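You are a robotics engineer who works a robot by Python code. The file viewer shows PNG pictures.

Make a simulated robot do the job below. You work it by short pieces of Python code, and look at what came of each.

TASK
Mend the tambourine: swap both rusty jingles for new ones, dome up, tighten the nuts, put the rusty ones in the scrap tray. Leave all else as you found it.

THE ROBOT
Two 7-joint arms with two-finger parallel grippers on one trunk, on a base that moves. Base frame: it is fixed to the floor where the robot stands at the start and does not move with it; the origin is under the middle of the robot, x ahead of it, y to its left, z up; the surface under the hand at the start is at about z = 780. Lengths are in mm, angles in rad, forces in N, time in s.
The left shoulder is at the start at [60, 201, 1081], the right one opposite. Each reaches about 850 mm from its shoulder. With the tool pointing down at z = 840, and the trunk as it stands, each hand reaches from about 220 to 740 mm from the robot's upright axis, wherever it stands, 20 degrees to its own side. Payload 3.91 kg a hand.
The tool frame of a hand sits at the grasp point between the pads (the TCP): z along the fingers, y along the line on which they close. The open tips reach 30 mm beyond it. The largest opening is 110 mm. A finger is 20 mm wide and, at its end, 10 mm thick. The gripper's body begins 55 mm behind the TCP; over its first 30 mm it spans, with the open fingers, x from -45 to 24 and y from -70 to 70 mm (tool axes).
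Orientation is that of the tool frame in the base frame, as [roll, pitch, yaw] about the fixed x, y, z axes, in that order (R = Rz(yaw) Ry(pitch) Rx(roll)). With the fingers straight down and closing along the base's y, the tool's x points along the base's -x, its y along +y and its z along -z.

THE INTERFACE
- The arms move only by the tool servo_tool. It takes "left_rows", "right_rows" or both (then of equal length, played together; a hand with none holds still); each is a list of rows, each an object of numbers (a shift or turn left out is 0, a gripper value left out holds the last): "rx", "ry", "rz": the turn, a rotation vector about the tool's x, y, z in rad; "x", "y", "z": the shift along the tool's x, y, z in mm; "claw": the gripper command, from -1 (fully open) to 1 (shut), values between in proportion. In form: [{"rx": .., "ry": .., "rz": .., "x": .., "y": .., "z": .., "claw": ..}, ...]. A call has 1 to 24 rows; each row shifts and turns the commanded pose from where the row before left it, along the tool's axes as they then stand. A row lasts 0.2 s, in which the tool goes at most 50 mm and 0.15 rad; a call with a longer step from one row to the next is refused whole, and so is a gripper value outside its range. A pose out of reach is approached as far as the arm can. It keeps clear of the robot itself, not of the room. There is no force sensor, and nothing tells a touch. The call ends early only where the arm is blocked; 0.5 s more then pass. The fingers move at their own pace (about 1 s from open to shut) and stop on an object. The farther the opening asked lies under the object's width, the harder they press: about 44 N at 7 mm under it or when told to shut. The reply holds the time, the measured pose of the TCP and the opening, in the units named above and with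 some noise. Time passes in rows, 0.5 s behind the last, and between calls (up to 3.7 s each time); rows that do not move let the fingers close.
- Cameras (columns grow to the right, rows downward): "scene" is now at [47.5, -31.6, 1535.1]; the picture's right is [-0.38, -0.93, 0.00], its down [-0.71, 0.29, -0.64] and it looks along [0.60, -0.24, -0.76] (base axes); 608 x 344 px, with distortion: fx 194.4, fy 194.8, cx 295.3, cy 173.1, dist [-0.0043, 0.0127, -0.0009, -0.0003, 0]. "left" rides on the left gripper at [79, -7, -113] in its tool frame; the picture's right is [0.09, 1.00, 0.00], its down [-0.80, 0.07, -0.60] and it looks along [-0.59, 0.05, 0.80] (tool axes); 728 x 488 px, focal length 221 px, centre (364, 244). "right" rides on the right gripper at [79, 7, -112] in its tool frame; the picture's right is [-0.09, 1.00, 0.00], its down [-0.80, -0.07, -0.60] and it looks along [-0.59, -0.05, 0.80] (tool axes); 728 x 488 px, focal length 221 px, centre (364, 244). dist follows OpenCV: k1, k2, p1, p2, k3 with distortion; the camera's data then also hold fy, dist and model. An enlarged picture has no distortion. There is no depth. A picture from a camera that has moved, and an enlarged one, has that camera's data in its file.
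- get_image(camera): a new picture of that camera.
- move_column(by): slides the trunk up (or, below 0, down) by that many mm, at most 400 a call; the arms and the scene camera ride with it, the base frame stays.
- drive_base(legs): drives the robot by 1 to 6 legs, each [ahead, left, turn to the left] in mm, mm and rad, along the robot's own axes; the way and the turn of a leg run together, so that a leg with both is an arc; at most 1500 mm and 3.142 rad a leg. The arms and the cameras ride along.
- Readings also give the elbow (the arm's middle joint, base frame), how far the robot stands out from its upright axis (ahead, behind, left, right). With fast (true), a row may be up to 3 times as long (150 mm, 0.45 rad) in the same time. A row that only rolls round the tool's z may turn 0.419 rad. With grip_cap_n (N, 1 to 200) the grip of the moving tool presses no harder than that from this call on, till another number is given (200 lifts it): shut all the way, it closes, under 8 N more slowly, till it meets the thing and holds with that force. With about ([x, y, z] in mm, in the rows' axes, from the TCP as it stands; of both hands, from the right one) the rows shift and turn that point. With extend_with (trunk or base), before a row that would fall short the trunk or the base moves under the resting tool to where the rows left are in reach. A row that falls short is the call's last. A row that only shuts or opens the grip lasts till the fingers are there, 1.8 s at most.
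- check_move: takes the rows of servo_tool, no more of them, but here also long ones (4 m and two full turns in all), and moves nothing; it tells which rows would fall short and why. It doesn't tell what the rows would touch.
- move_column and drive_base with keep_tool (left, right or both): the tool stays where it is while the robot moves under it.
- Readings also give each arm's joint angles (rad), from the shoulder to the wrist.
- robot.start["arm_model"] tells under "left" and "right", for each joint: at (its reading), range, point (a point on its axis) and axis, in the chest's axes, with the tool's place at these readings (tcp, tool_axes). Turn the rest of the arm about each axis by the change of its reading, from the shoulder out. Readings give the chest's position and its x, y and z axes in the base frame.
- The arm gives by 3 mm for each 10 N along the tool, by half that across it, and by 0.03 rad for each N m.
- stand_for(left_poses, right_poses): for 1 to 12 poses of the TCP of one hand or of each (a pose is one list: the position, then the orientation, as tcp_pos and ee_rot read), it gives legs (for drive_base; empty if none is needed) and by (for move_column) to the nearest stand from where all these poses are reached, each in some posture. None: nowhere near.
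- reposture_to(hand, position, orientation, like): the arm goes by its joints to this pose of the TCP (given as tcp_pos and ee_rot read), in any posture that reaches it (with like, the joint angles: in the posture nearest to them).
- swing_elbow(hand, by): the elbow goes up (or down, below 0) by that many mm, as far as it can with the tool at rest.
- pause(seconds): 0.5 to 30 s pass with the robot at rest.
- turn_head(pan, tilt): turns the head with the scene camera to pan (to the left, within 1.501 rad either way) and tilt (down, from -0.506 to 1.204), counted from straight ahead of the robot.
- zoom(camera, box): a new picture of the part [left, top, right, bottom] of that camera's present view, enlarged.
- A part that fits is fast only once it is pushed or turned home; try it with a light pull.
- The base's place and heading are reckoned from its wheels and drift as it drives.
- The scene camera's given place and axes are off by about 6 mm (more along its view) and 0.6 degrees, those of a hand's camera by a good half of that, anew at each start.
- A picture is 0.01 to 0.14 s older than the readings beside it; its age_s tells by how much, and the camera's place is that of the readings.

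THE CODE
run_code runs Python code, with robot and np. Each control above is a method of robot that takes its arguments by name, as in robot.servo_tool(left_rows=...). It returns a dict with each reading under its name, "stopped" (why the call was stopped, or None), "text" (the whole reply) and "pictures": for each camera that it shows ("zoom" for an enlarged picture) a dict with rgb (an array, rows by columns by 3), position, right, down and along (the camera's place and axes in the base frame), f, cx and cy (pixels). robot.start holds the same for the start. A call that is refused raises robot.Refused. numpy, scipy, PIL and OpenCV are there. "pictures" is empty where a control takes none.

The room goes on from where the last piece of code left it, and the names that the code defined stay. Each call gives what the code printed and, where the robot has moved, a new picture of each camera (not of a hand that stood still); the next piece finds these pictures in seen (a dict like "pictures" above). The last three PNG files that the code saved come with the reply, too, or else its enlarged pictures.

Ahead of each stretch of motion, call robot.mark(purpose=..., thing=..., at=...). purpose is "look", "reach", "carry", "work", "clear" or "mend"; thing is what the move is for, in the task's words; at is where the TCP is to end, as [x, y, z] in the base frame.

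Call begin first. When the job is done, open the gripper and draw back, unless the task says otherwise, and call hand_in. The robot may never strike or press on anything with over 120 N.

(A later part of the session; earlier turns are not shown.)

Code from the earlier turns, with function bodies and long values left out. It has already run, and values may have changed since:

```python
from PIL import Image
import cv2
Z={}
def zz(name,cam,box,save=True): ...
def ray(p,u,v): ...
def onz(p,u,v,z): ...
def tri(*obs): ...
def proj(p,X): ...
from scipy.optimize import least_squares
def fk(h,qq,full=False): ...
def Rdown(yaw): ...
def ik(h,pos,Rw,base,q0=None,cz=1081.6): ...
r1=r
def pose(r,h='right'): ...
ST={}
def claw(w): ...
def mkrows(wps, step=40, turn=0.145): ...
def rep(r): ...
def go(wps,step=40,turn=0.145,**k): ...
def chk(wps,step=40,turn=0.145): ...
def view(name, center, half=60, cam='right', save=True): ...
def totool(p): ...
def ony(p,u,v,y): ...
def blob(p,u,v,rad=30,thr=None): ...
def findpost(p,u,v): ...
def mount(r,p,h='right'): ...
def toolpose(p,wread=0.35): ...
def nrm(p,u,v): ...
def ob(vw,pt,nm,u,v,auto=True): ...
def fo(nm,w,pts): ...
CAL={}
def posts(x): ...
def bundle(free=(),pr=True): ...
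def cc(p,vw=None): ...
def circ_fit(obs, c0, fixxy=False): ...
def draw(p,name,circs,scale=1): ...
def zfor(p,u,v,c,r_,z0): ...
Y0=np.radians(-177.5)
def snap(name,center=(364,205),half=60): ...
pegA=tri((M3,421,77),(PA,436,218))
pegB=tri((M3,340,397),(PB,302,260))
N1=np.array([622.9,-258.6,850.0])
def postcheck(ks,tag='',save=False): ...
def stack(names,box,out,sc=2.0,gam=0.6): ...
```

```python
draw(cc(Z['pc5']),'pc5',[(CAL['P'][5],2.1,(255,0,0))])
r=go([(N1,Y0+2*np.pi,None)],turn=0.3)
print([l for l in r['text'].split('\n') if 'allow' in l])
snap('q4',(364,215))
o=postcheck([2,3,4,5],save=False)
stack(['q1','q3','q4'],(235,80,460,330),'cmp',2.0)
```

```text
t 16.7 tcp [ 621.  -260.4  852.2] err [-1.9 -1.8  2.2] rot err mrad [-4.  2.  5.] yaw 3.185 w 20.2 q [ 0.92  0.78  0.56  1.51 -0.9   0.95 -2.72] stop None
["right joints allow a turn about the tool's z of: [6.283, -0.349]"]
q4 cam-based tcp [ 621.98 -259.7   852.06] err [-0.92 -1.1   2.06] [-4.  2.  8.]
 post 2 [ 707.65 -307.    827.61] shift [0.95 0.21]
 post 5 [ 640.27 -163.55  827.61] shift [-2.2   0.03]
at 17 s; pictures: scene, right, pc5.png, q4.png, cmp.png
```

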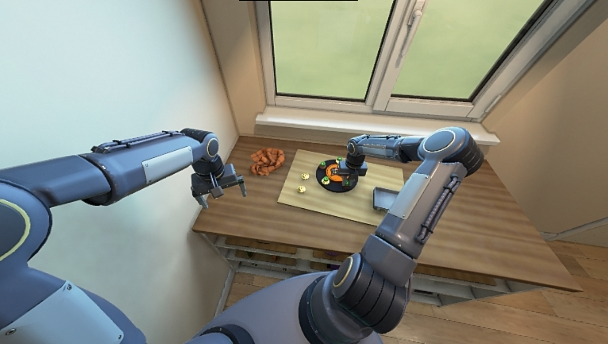

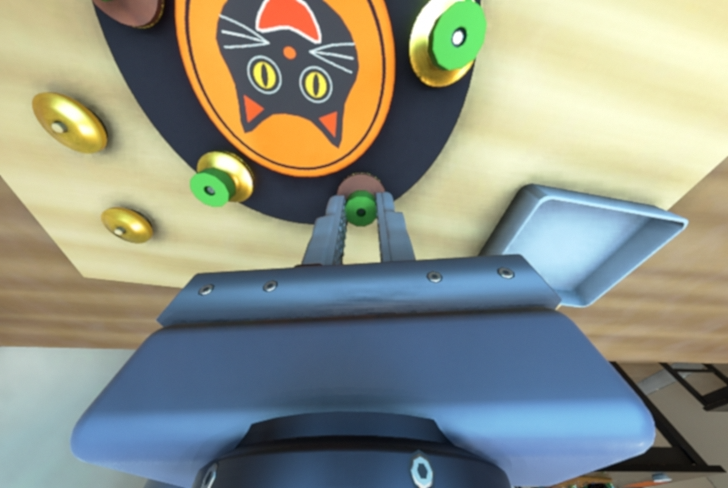

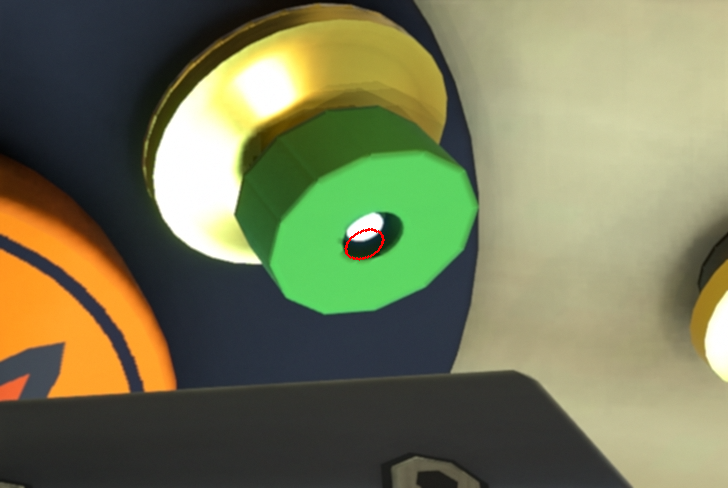

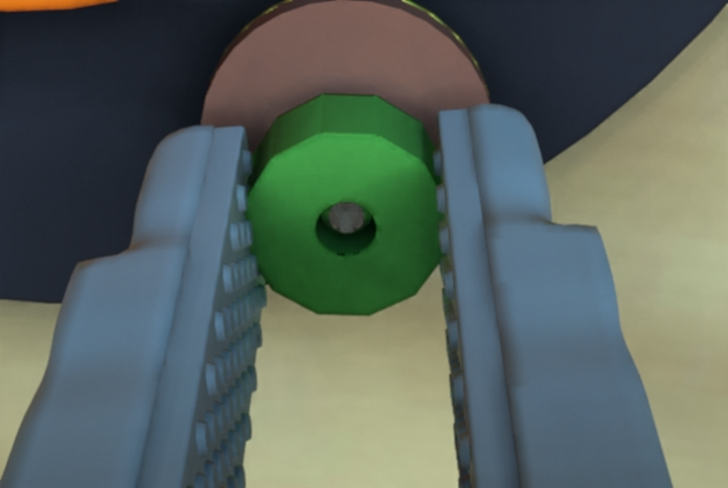

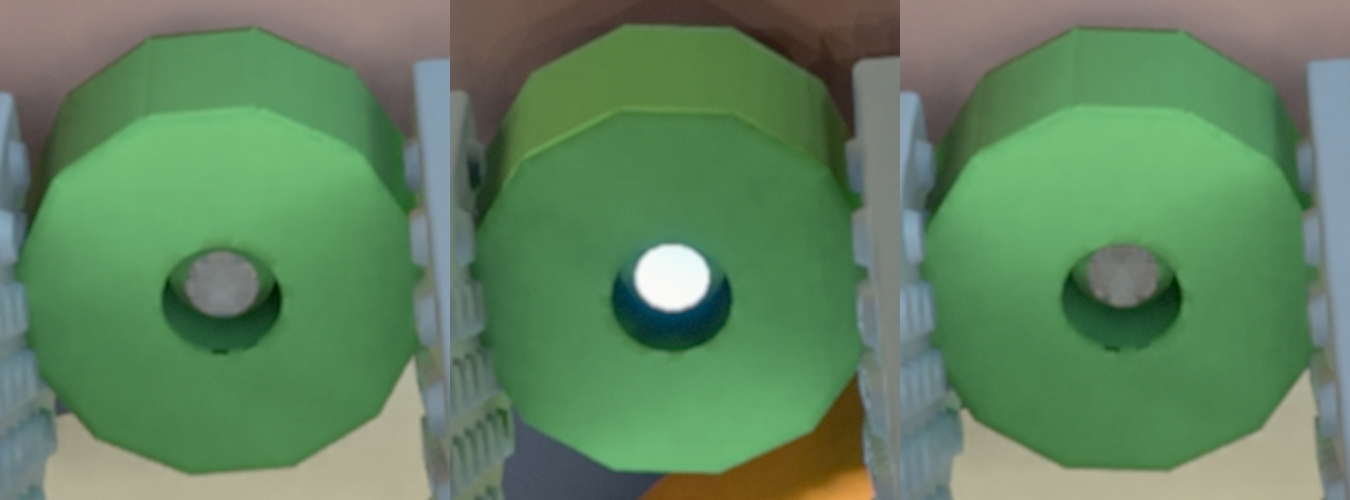

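```python
r=go([(N1+[-0.5,-0.5,5],Y0+2*np.pi,None,2)])
snap('q5',(364,215))
o=postcheck([2,3,4,5],save=False)
stack(['q1','q4','q5'],(190,0,500,330),'cmp',1.5)
```

```text
t 17.4 tcp [ 620.  -259.   854.9] err [-2.4  0.1 -0.1] rot err mrad [-7.  6.  3.] yaw 3.185 w 20.2 q [ 0.92  0.78  0.56  1.51 -0.89  0.95 -2.72] stop None
q5 cam-based tcp [ 620.97 -259.39  854.5 ] err [-1.43 -0.29 -0.5 ] [-7.  8.  4.]
 post 2 [ 706.55 -307.24  827.61] shift [-0.16 -0.04]
 post 5 [ 638.97 -161.65  827.61] shift [-3.5   1.92]
at 17 s; pictures: scene, right, q5.png, cmp.png
```

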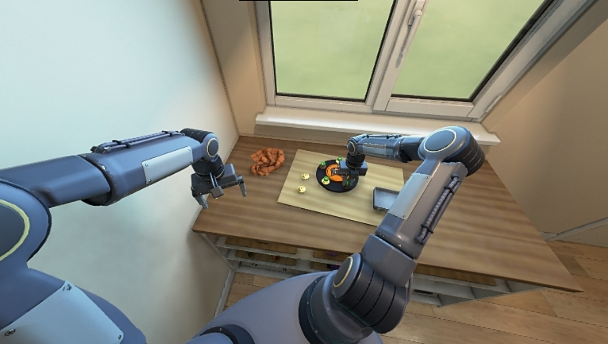

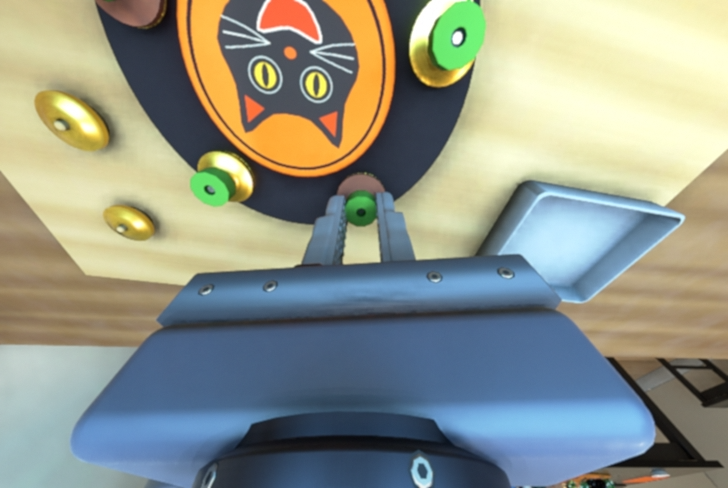

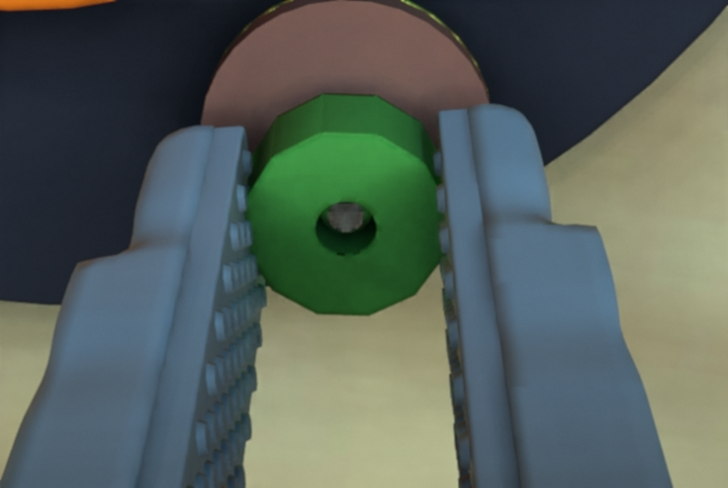

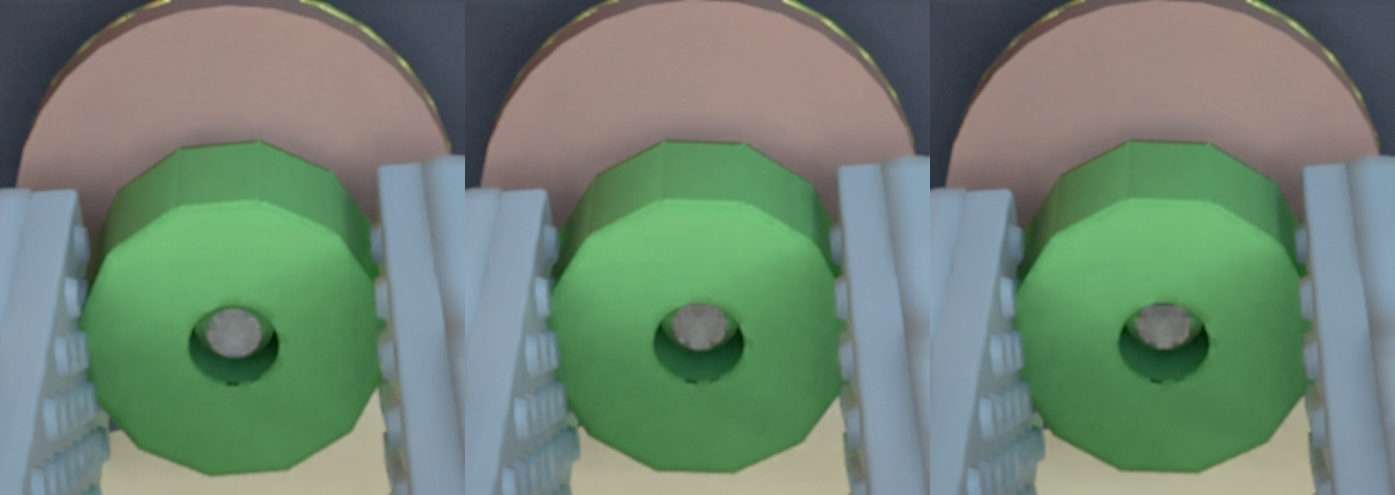

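```python
N1=np.array([622.6,-258.9,851.0])
r=go([(N1,Y0+2*np.pi,None,1),(N1,Y0+2*np.pi,claw(36),1),(N1,Y0,None),(N1,Y0,1.0)],turn=0.4)
snap('q6',(364,215))
r=go([(N1,Y0+np.pi,None)],turn=0.32)
snap('q7',(364,215))
o=postcheck([2,3,4,5],save=False)
stack(['q4','q6','q7'],(235,80,460,330),'cmp',2.0)
```

```text
t 22.7 tcp [ 621.6 -258.7  850.9] err [-1.   0.2 -0.1] rot err mrad [ 2. -1. -1.] yaw -3.098 w 20.2 q [ 0.06  0.86 -0.81  1.52  0.43  0.77  2.67] stop None
q6 cam-based tcp [ 622.6  -258.86  851.31] err [-0.    0.04  0.31] [1. 1. 3.]
t 25.3 tcp [ 620.2 -259.9  852.3] err [-2.4 -1.   1.3] rot err mrad [-3. -0.  1.] yaw 0.044 w 20.0 q [ 0.52  0.71 -0.07  1.52 -0.37  0.76  0.09] stop None
q7 cam-based tcp [ 620.86 -259.16  852.23] err [-1.74 -0.26  1.23] [-2. -3.  2.]
 post 5 [ 638.4  -163.9   827.61] shift [-4.07 -0.33]
at 25 s; pictures: scene, right, q6.png, q7.png, cmp.png
```

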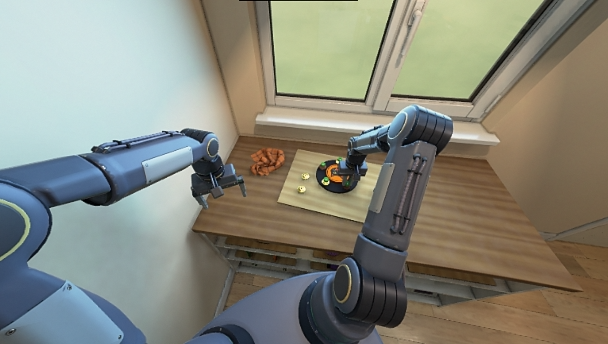

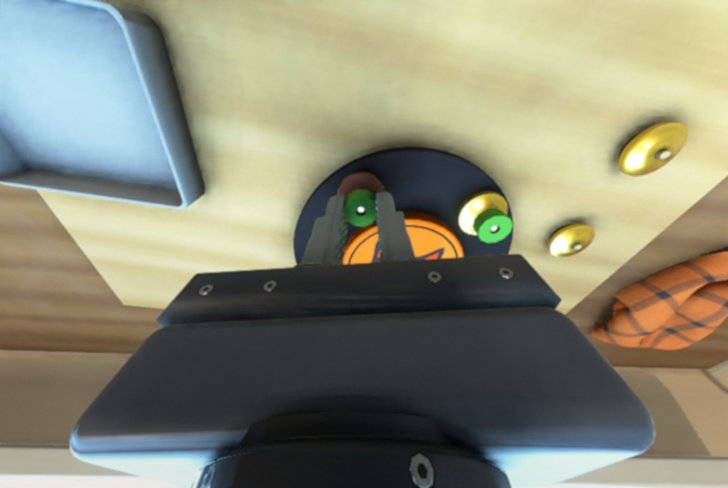

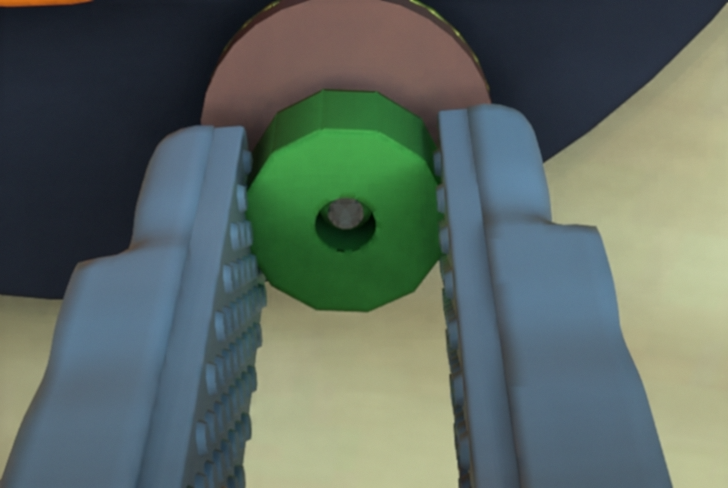

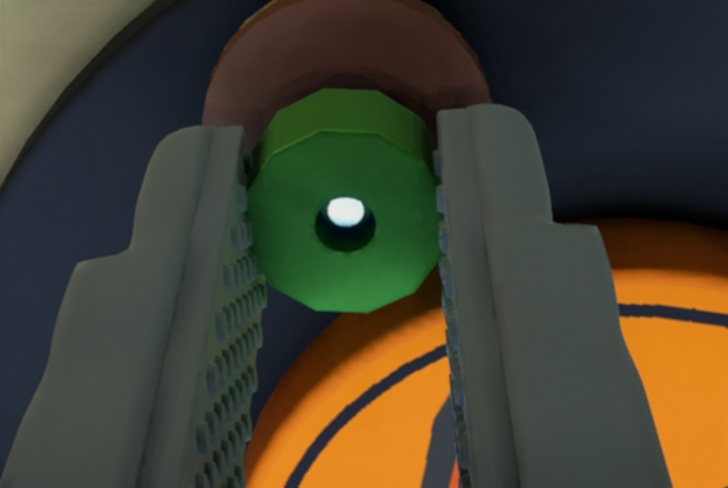

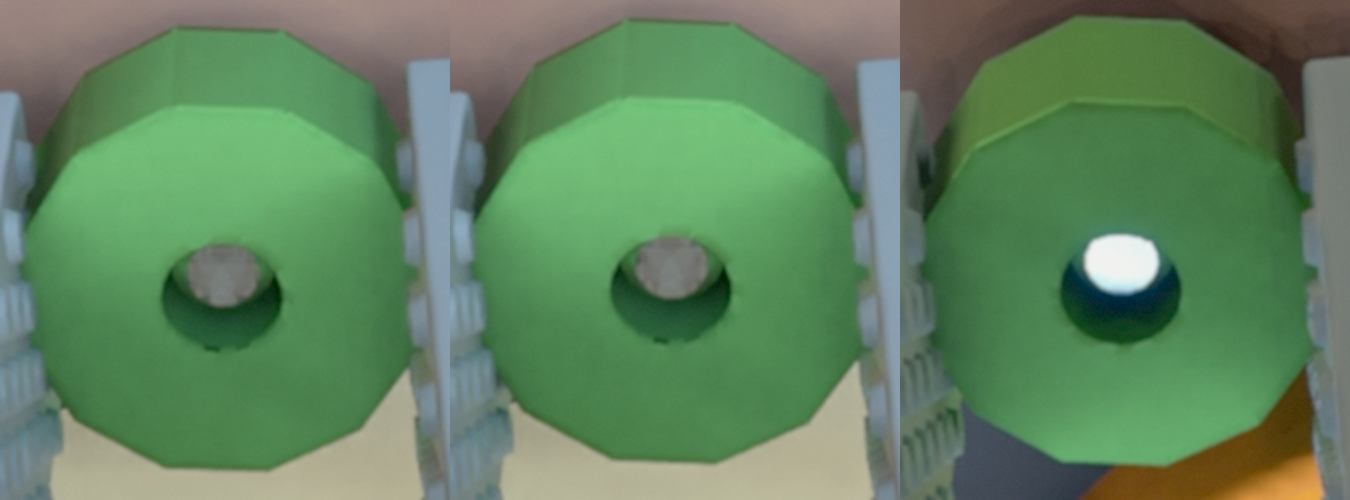

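```python
r=go([(N1,Y0+2*np.pi,None)],turn=0.32)
snap('q8',(364,215))
o=postcheck([2,3,4,5],save=False)
stack(['q1','q6','q7','q8'],(305,180,385,270),'cmp',4.0)
```

```text
t 27.6 tcp [ 621.2 -260.2  854.6] err [-1.4 -1.3  3.6] rot err mrad [-3.  1.  2.] yaw 3.185 w 20.0 q [ 0.94  0.78  0.58  1.51 -0.9   0.95 -2.72] stop None
q8 cam-based tcp [ 620.64 -260.28  853.15] err [-1.96 -1.38  2.15] [-2.  5.  4.]
 post 2 [ 707.58 -306.56  827.61] shift [0.87 0.64]
 post 5 [ 638.97 -163.53  827.61] shift [-3.5   0.05]
at 28 s; pictures: scene, right, q8.png, cmp.png
```

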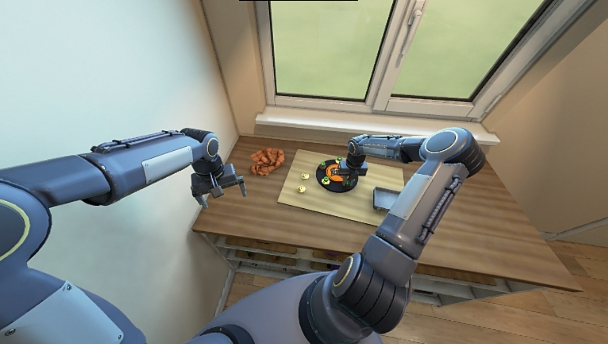

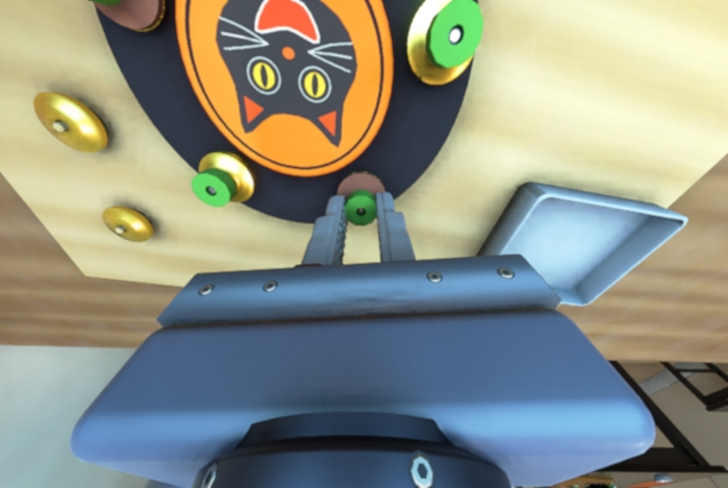

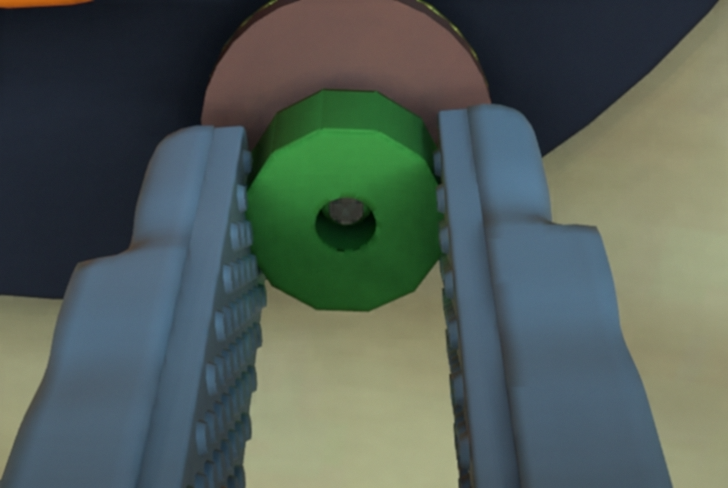

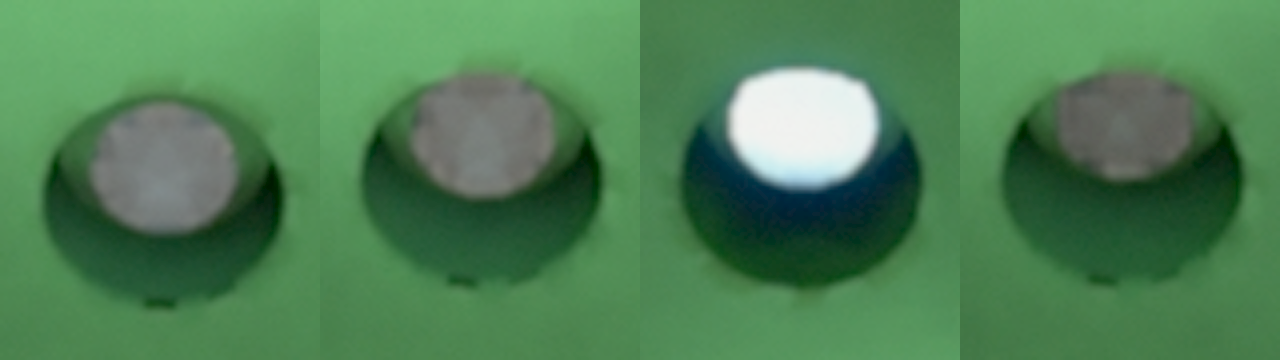

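```python
Y1=Y0+2*np.pi+0.26
r=go([(N1+[-0.4,-0.4,1],Y1,None),(N1+[-0.4,-0.4,4.5],Y1,None)])
snap('q9',(364,215))
stack(['q1','q6','q8','q9'],(305,180,385,270),'cmp',4.0)
```

```text
t 28.5 tcp [ 620.9 -259.9  854.4] err [-1.3 -0.6 -1.1] rot err mrad [-4.  4.  1.] yaw 3.445 w 20.0 q [ 0.96  0.79  0.62  1.51 -0.93  0.98 -2.96] stop None
q9 cam-based tcp [ 621.39 -260.78  854.92] err [-0.81 -1.48 -0.58] [-5.  7.  1.]
at 29 s; pictures: scene, right, q9.png, cmp.png
```

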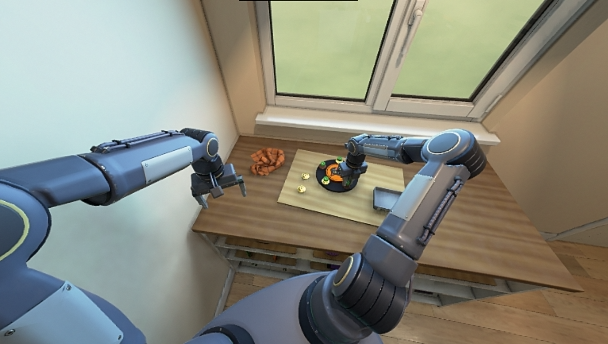

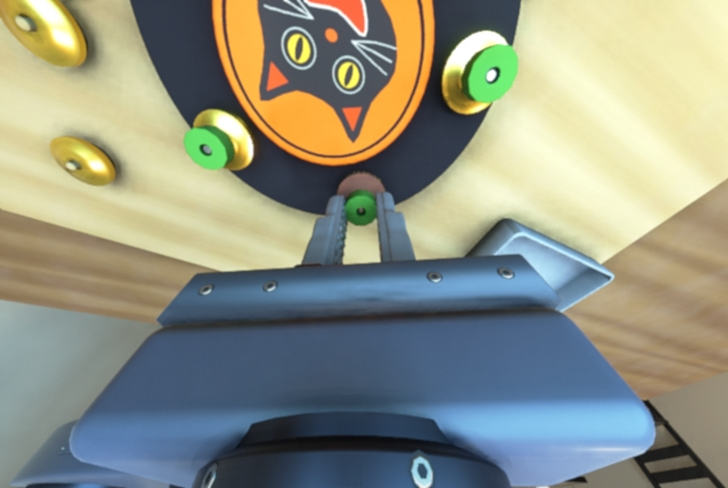

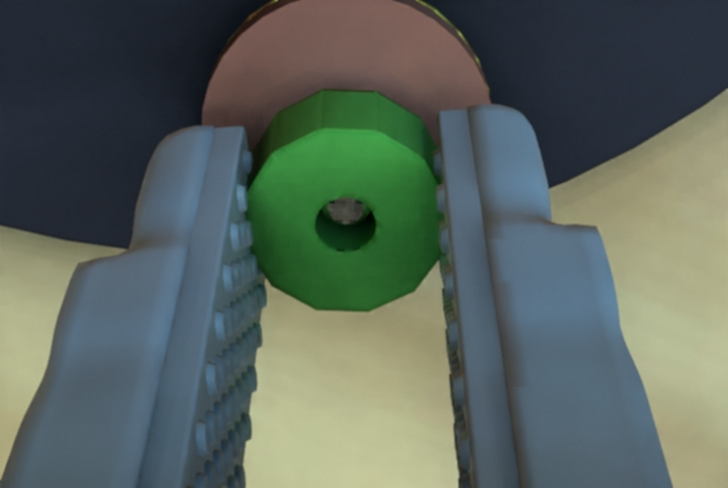

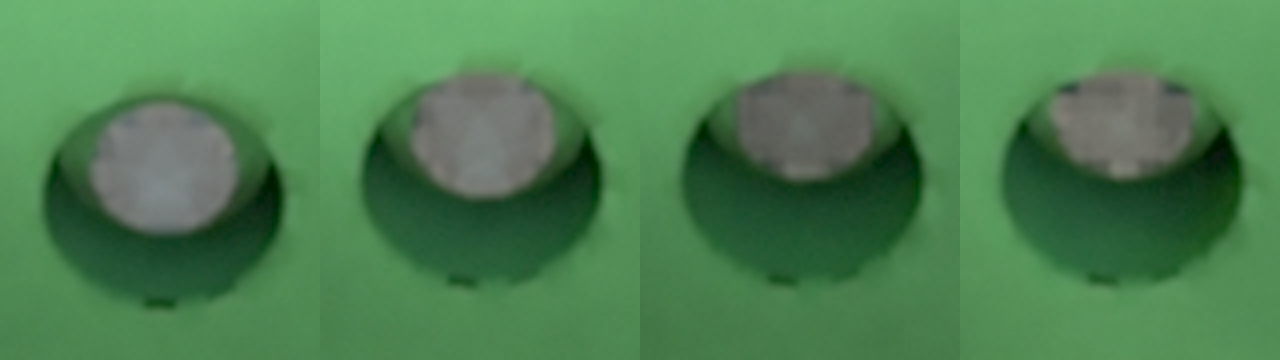

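```python
N1=np.array([622.3,-259.2,851.8])
Ya=Y0-0.26
r=go([(N1,Y1,None,1),(N1,Y1,claw(36),1),(N1,Ya,None),(N1,Ya,1.0)],turn=0.41)
snap('r1',(364,215))
r=go([(N1,Ya+np.pi+0.2,None)],turn=0.34)
snap('r2',(364,215))
stack(['q1','q9','r1','r2'],(305,180,385,270),'cmp',4.0)
```

```text
t 33.8 tcp [ 621.9 -259.2  851.2] err [-0.4  0.  -0.6] rot err mrad [-5.  2. -4.] yaw -3.358 w 21.5 q [ 0.02  0.9  -0.89  1.51  0.52  0.8   2.88] stop None
r1 cam-based tcp [ 621.42 -260.25  852.19] err [-0.88 -1.05  0.39] [-5.  3. -2.]
t 36.4 tcp [ 621.1 -260.1  852.9] err [-1.2 -0.9  1.1] rot err mrad [ 5. -2.  4.] yaw -0.016 w 21.3 q [ 0.48  0.71 -0.12  1.52 -0.32  0.75  0.11] stop None
r2 cam-based tcp [ 621.08 -258.71  853.58] err [-1.22  0.49  1.78] [ 2. -5.  6.]
at 36 s; pictures: scene, right, r1.png, r2.png, cmp.png
```

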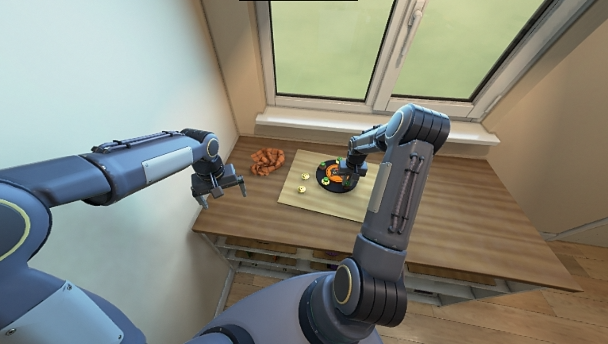

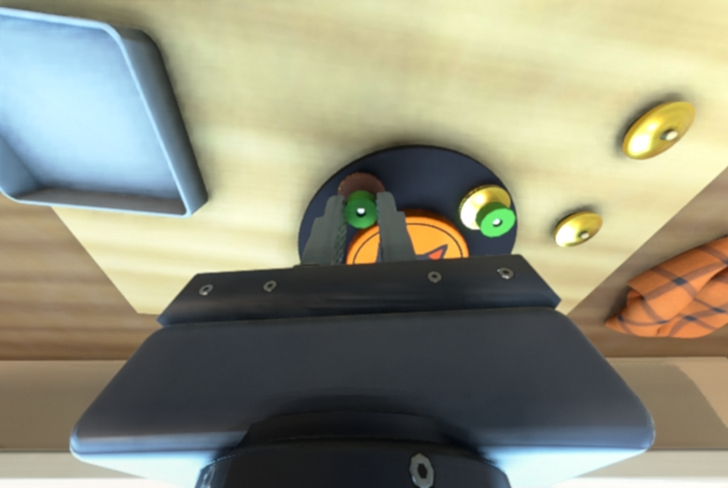

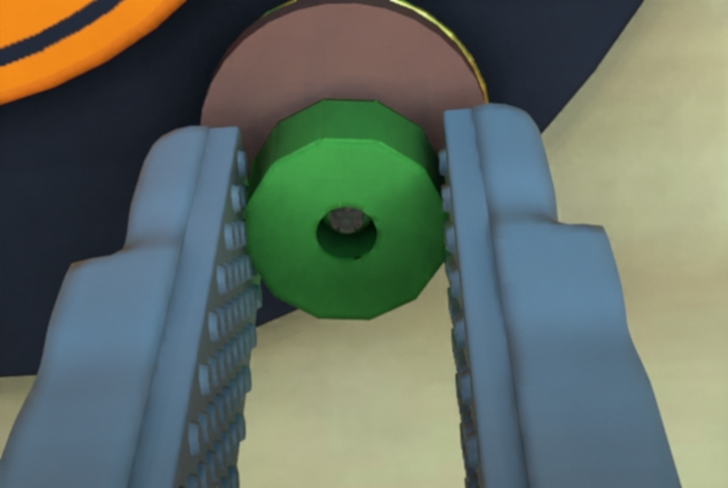

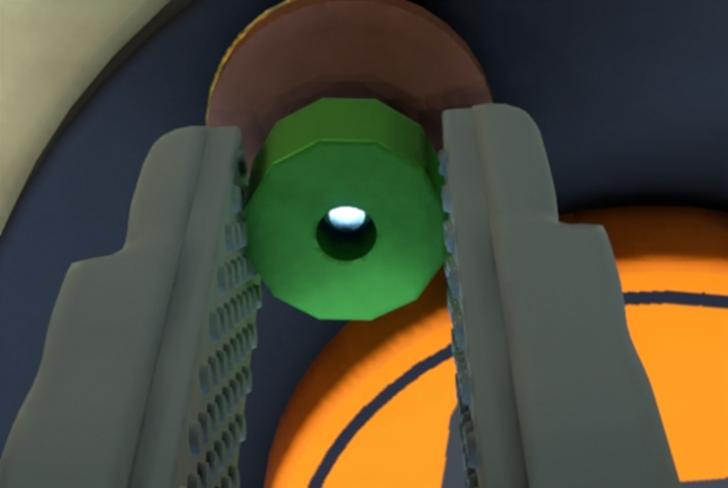

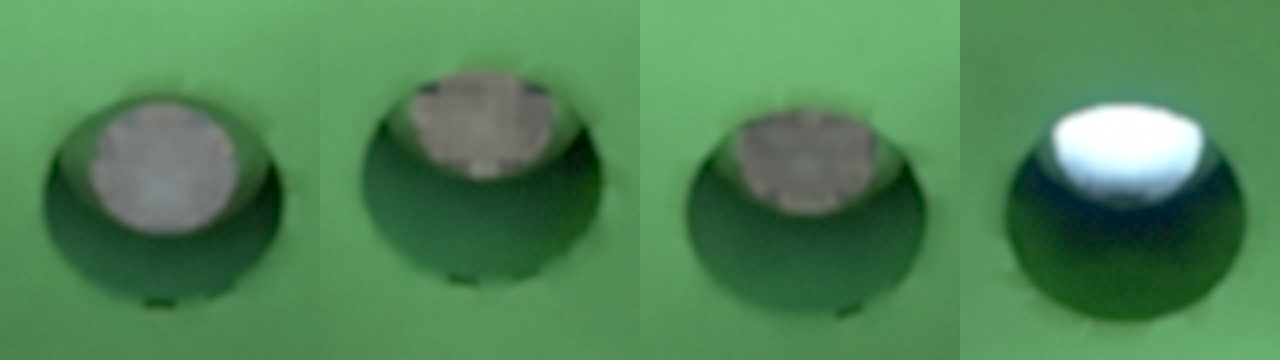

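```python
r=go([(N1,Y1,None)],turn=0.34)
snap('r3',(364,215))
r=go([(N1+[-0.2,-0.2,4.5],Y1,None)])
snap('r4',(364,215))
stack(['r1','r2','r3','r4'],(305,180,385,270),'cmp',4.0)
```

```text
t 38.9 tcp [ 620.7 -261.2  854.4] err [-1.6 -2.   2.6] rot err mrad [0. 4. 3.] yaw 3.445 w 21.3 q [ 0.95  0.79  0.61  1.51 -0.93  0.97 -2.97] stop None
r3 cam-based tcp [ 621.09 -259.1   854.36] err [-1.21  0.1   2.56] [-1.  3.  4.]
t 39.5 tcp [ 621.  -258.8  857.2] err [-1.1  0.6  0.9] rot err mrad [ 1.  2. -2.] yaw 3.445 w 21.3 q [ 0.95  0.78  0.61  1.52 -0.92  0.97 -2.96] stop None
r4 cam-based tcp [ 620.18 -259.06  857.51] err [-1.92  0.34  1.21] [-1.  4.  2.]
at 39 s; pictures: scene, right, r3.png, r4.png, cmp.png
```

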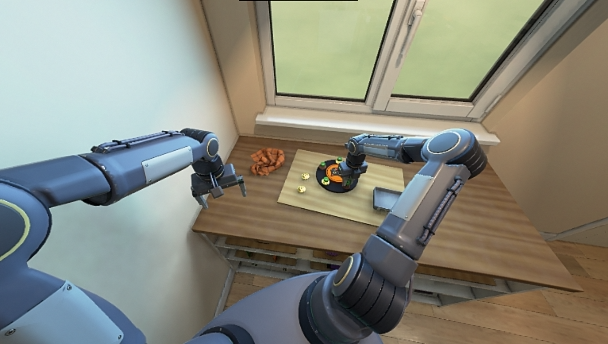

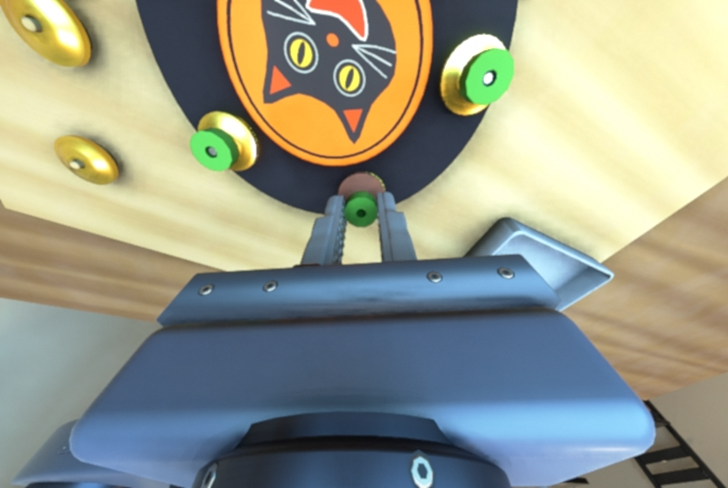

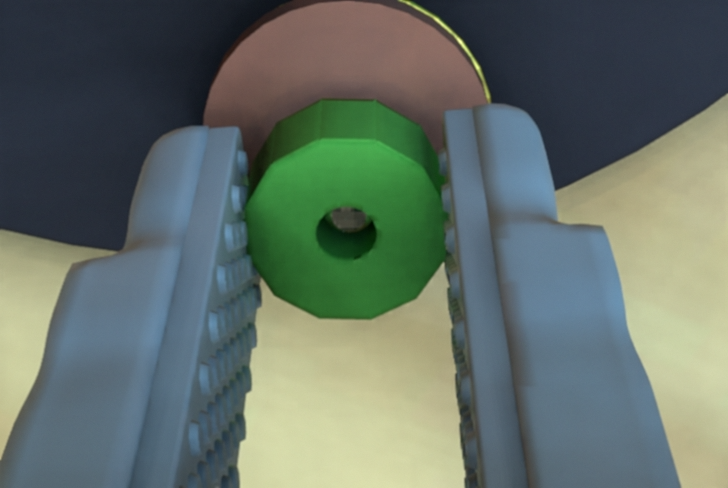

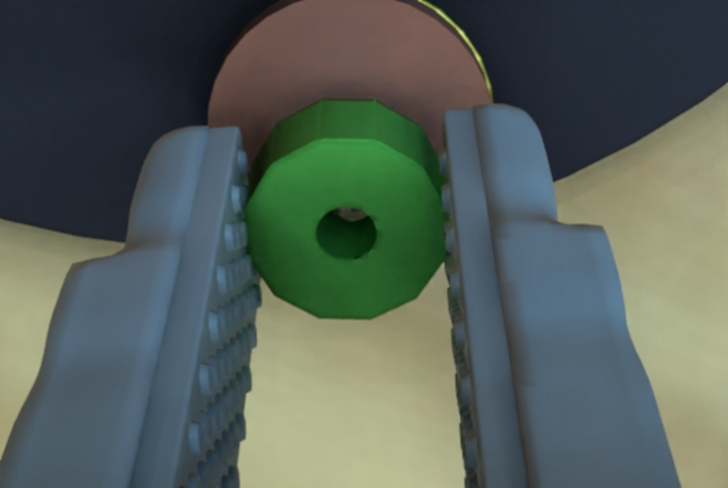

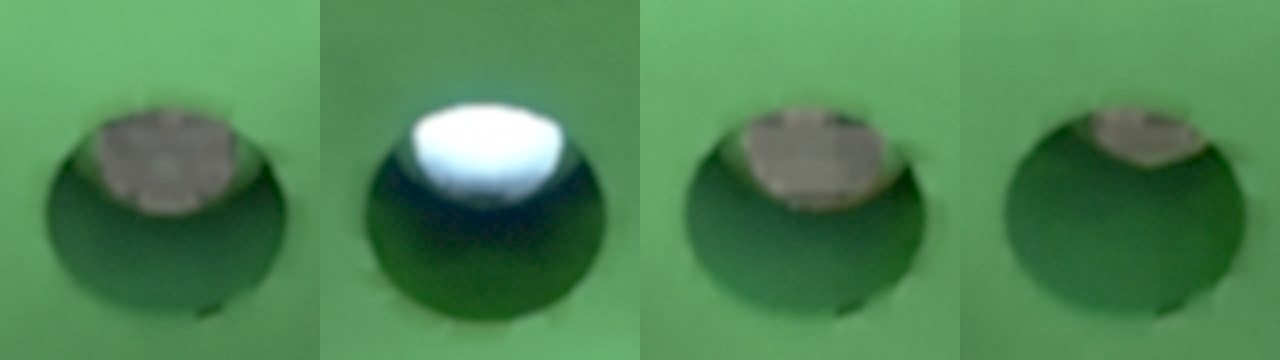

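```python
W1=cc(Z['w1'],'P2');Lz=cc(dict(Z['l'],tcp=pose(r1)))
for z in [782,785,788,791]:
    a,b=onz(W1,462,0,z),onz(W1,620,487,z);d=(b-a)/np.linalg.norm(b-a);n=np.array([-d[1],d[0],0])
    print(z,d,[round(float((onz(Lz,u,v,z)-a)@n),2) for u,v in [(271,0),(430,104),(580,204)]])
stack(['l'],(260,0,600,220),'cmp',3)
```

```text
782 [-0.21 -0.98  0.  ] [4.29, 4.24, 4.97]
785 [-0.21 -0.98  0.  ] [1.38, 1.33, 2.05]
788 [-0.21 -0.98  0.  ] [-1.53, -1.58, -0.87]
791 [-0.21 -0.98  0.  ] [-4.44, -4.49, -3.78]
at 39 s; pictures: cmp.png
```

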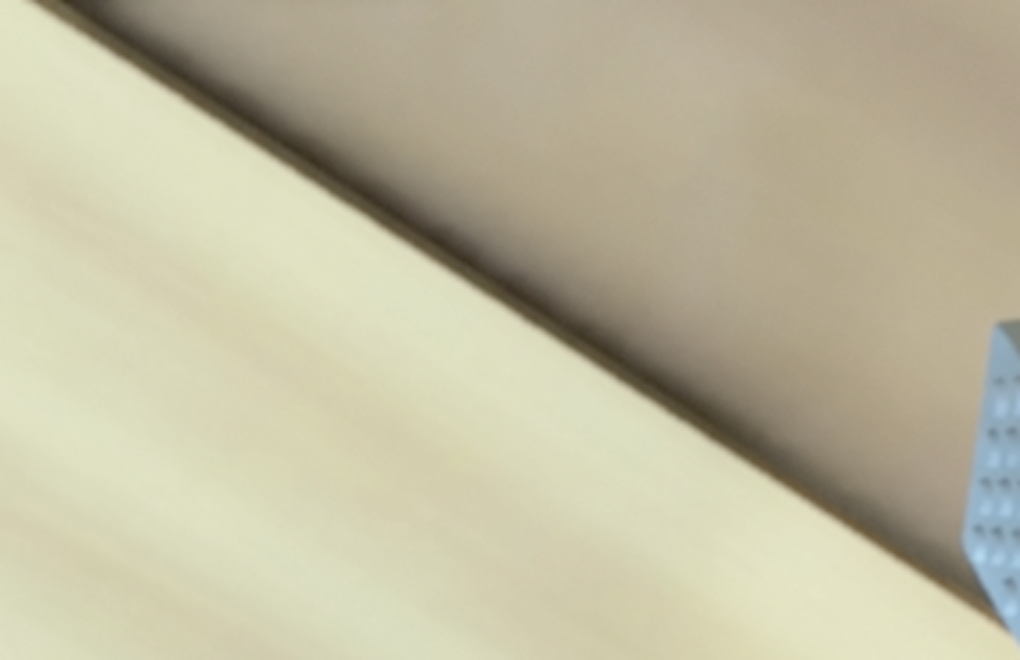

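```python
YW=3.3
NP=np.array([553.0,-250.0,817.0])
robot.mark(purpose='carry',thing='nut of the near rusty jingle',at=list(NP))
r=go([((622,-259.3,872),Y1,None,2),((575,-253,868),YW,None,2),(NP+[0,0,22],YW,None,1),(NP+[0,0,6],YW,None,1),(NP,YW,None,2)])
snap('s1',(364,215))
view('s1post',tuple(proj(cc(dict(seen['right'] if False else robot.get_image(camera='right')['pictures']['right'],tcp=pose(r))),[621,-259.5,818])),70)
```

```text
t 41.2 tcp [ 550.9 -251.2  820.6] err [-2.1 -1.2  3.6] rot err mrad [0. 2. 1.] yaw 3.300 w 21.3 q [ 0.96  0.73  0.51  1.79 -1.01  0.75 -2.66] stop None
s1 cam-based tcp [ 551.66 -249.36  821.68] err [-1.34  0.64  4.68] [-0.  1.  2.]
at 41 s; pictures: scene, right, s1.png, s1post.png
```

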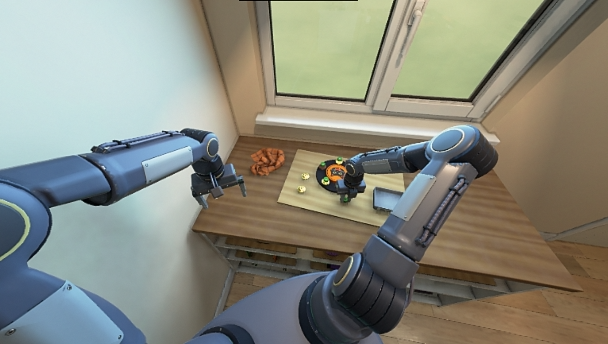

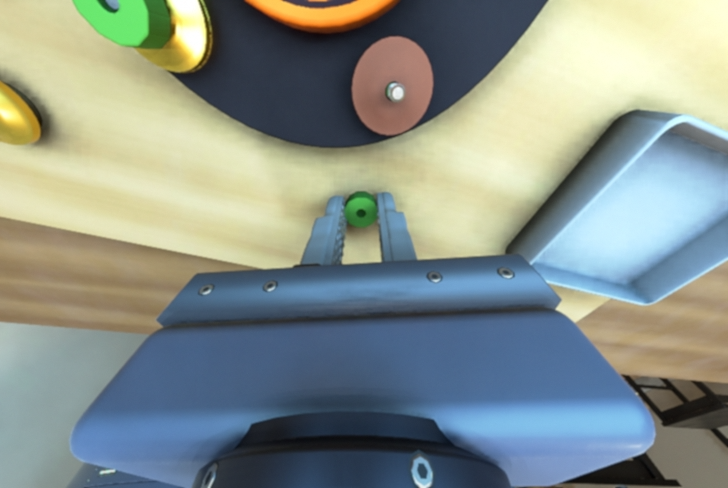

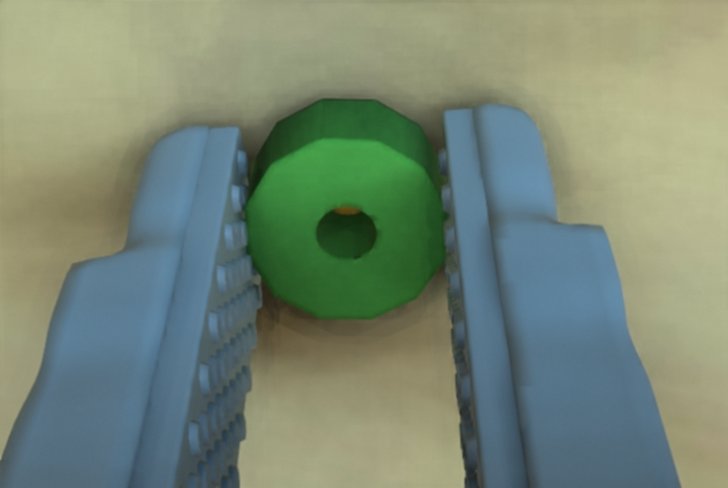

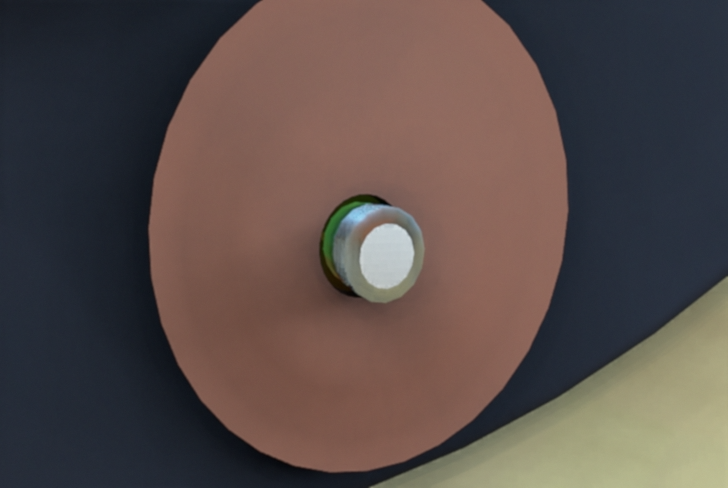

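```python
SP=cc(Z['s1post']);print(SP['position'])
tip=onz(SP,387,256,827.6);print('tip',tip)
def rad(p,pts,z):
    X=np.array([onz(p,u,v,z) for u,v in pts])[:,:2]
    s=least_squares(lambda x:np.linalg.norm(X-x[:2],axis=1)-x[2],np.r_[X.mean(0),5]);return s.x
print('tip circle',rad(SP,[(360,257),(414,254),(390,223),(384,289)],827.6))
print('post outer',rad(SP,[(425,252),(415,288),(380,303),(412,213),(388,205)],826.6))
print('hole',rad(SP,[(320,250),(330,213),(365,195),(390,201),(330,283),(350,296)],813.5))
rim=[(150,230),(163,130),(215,40),(545,95),(568,200),(550,310),(480,415),(400,463),(330,471),(240,440),(175,350)]
for z in [806,808,810]: print('rim',z,rad(SP,rim,z))
view('s1n5',(150,45),75)
```

```text
[ 623.98 -247.09  932.57]
tip [ 620.64 -260.29  827.6 ]
tip circle [ 620.61 -260.29    2.04]
post outer [ 620.64 -260.29    3.11]
hole [ 620.69 -259.89    3.66]
rim 806 [ 620.62 -260.1    18.83]
rim 808 [ 620.67 -259.89   18.53]
rim 810 [ 620.72 -259.69   18.23]
at 41 s; pictures: s1n5.png
```

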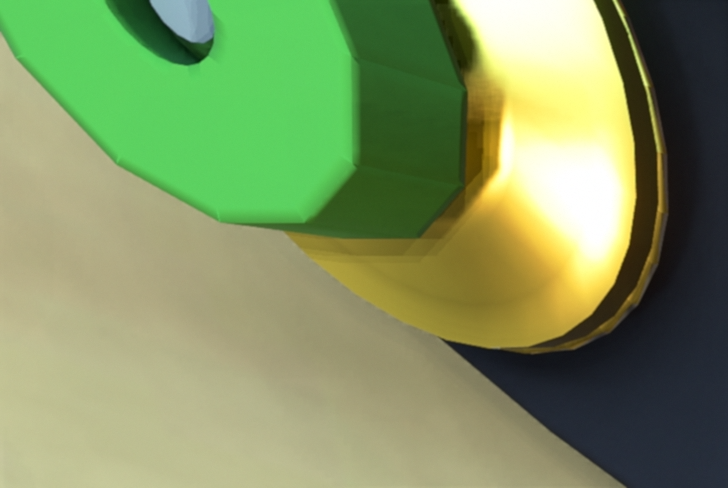

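```python
robot.mark(purpose='clear',thing='nut of the near rusty jingle',at=[553,-250,848])
r=go([(NP+[0,0,3],YW,None,1),(NP+[0,0,3],YW,claw(50),1),(NP+[0,0,31],YW,None,1)])
snap('s2',(364,205))
J1=np.array([621.6,-259.8,844.0])
robot.mark(purpose='reach',thing='near rusty jingle',at=[621.6,-259.8,837])
r=go([(J1+[-10,0,5],YW,None,2),(J1,YW,None,1)])
snap('s3',(364,205))
```

```text
t 42.9 tcp [ 551.2 -250.9  849.8] err [-1.8 -0.9  1.8] rot err mrad [0. 3. 1.] yaw 3.300 w 50.2 q [ 0.98  0.66  0.55  1.8  -0.95  0.8  -2.7 ] stop None
s2 cam-based tcp [ 552.58 -250.67  849.  ] err [-0.42 -0.67  1.  ] [-1.  2.  2.]
t 43.8 tcp [ 621.6 -260.4  844.9] err [ 0.  -0.6  0.9] rot err mrad [2. 6. 1.] yaw 3.300 w 50.2 q [ 0.94  0.8   0.58  1.51 -0.92  0.95 -2.83] stop None
s3 cam-based tcp [ 621.54 -261.29  846.16] err [-0.06 -1.49  2.16] [1. 5. 1.]
at 44 s; pictures: scene, right, s2.png, s3.png
```

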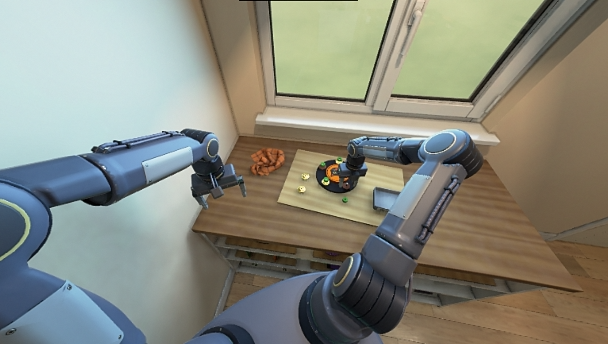

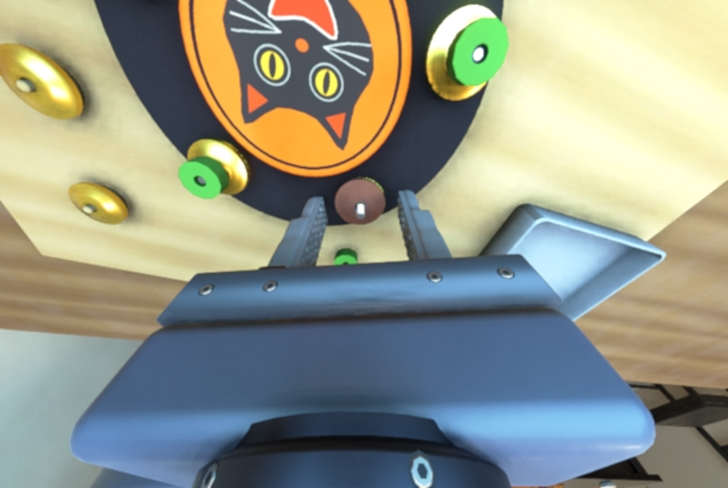

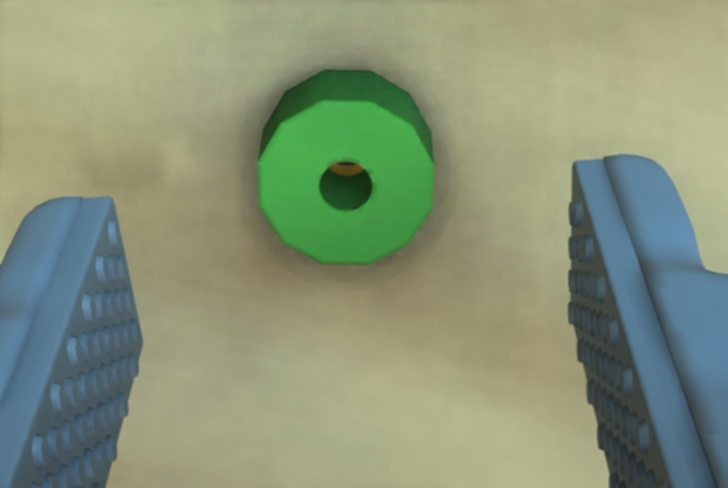

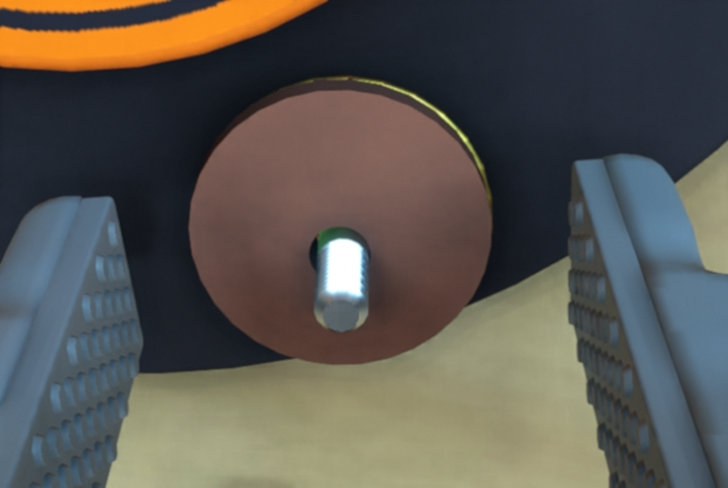

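```python
o=postcheck([2,5])
view('s3a',(92,207),save=False);view('s3b',(30,85),save=False)
def crop(nm,u,v,h=50,sc=3,gam=0.7):
    im=Z[nm]['rgb'];u=int(round(u));v=int(round(v));pad=np.pad(im,((h,h),(h,h),(0,0)))
    c=cv2.resize(pad[v:v+2*h,u:u+2*h],None,fx=sc,fy=sc,interpolation=cv2.INTER_CUBIC)
    return (255*(c/255.)**gam).astype(np.uint8)
cs=[]
for nm,X in [('s3a',pegA[0]),('s3b',pegB[0]),('pc2',CAL['P'][2]),('pc5',CAL['P'][5]+[-5,0,0]),('s3',[620.6,-260.3,827.6])]:
    uv=proj(cc(Z[nm]),X).round();print(nm,uv);cs.append(crop(nm,*uv))
Image.fromarray(np.hstack(cs)).save('cmp.png')
print({k:v[1:] for k,v in o.items()})
```

```text
post 2 [ 706.66 -307.12  827.61] shift [-0.04  0.09]
 post 5 [ 638.29 -163.71  827.61] shift [-4.18 -0.13]
s3a [350. 259.]
s3b [169. 256.]
pc2 [364. 244.]
pc5 [382. 294.]
s3 [339. 314.]
{2: (np.float64(362.4685380116959), np.float64(244.8369590643275)), 5: (np.float64(380.8221859706362), np.float64(285.8384991843393))}
at 44 s; pictures: cmp.png
```

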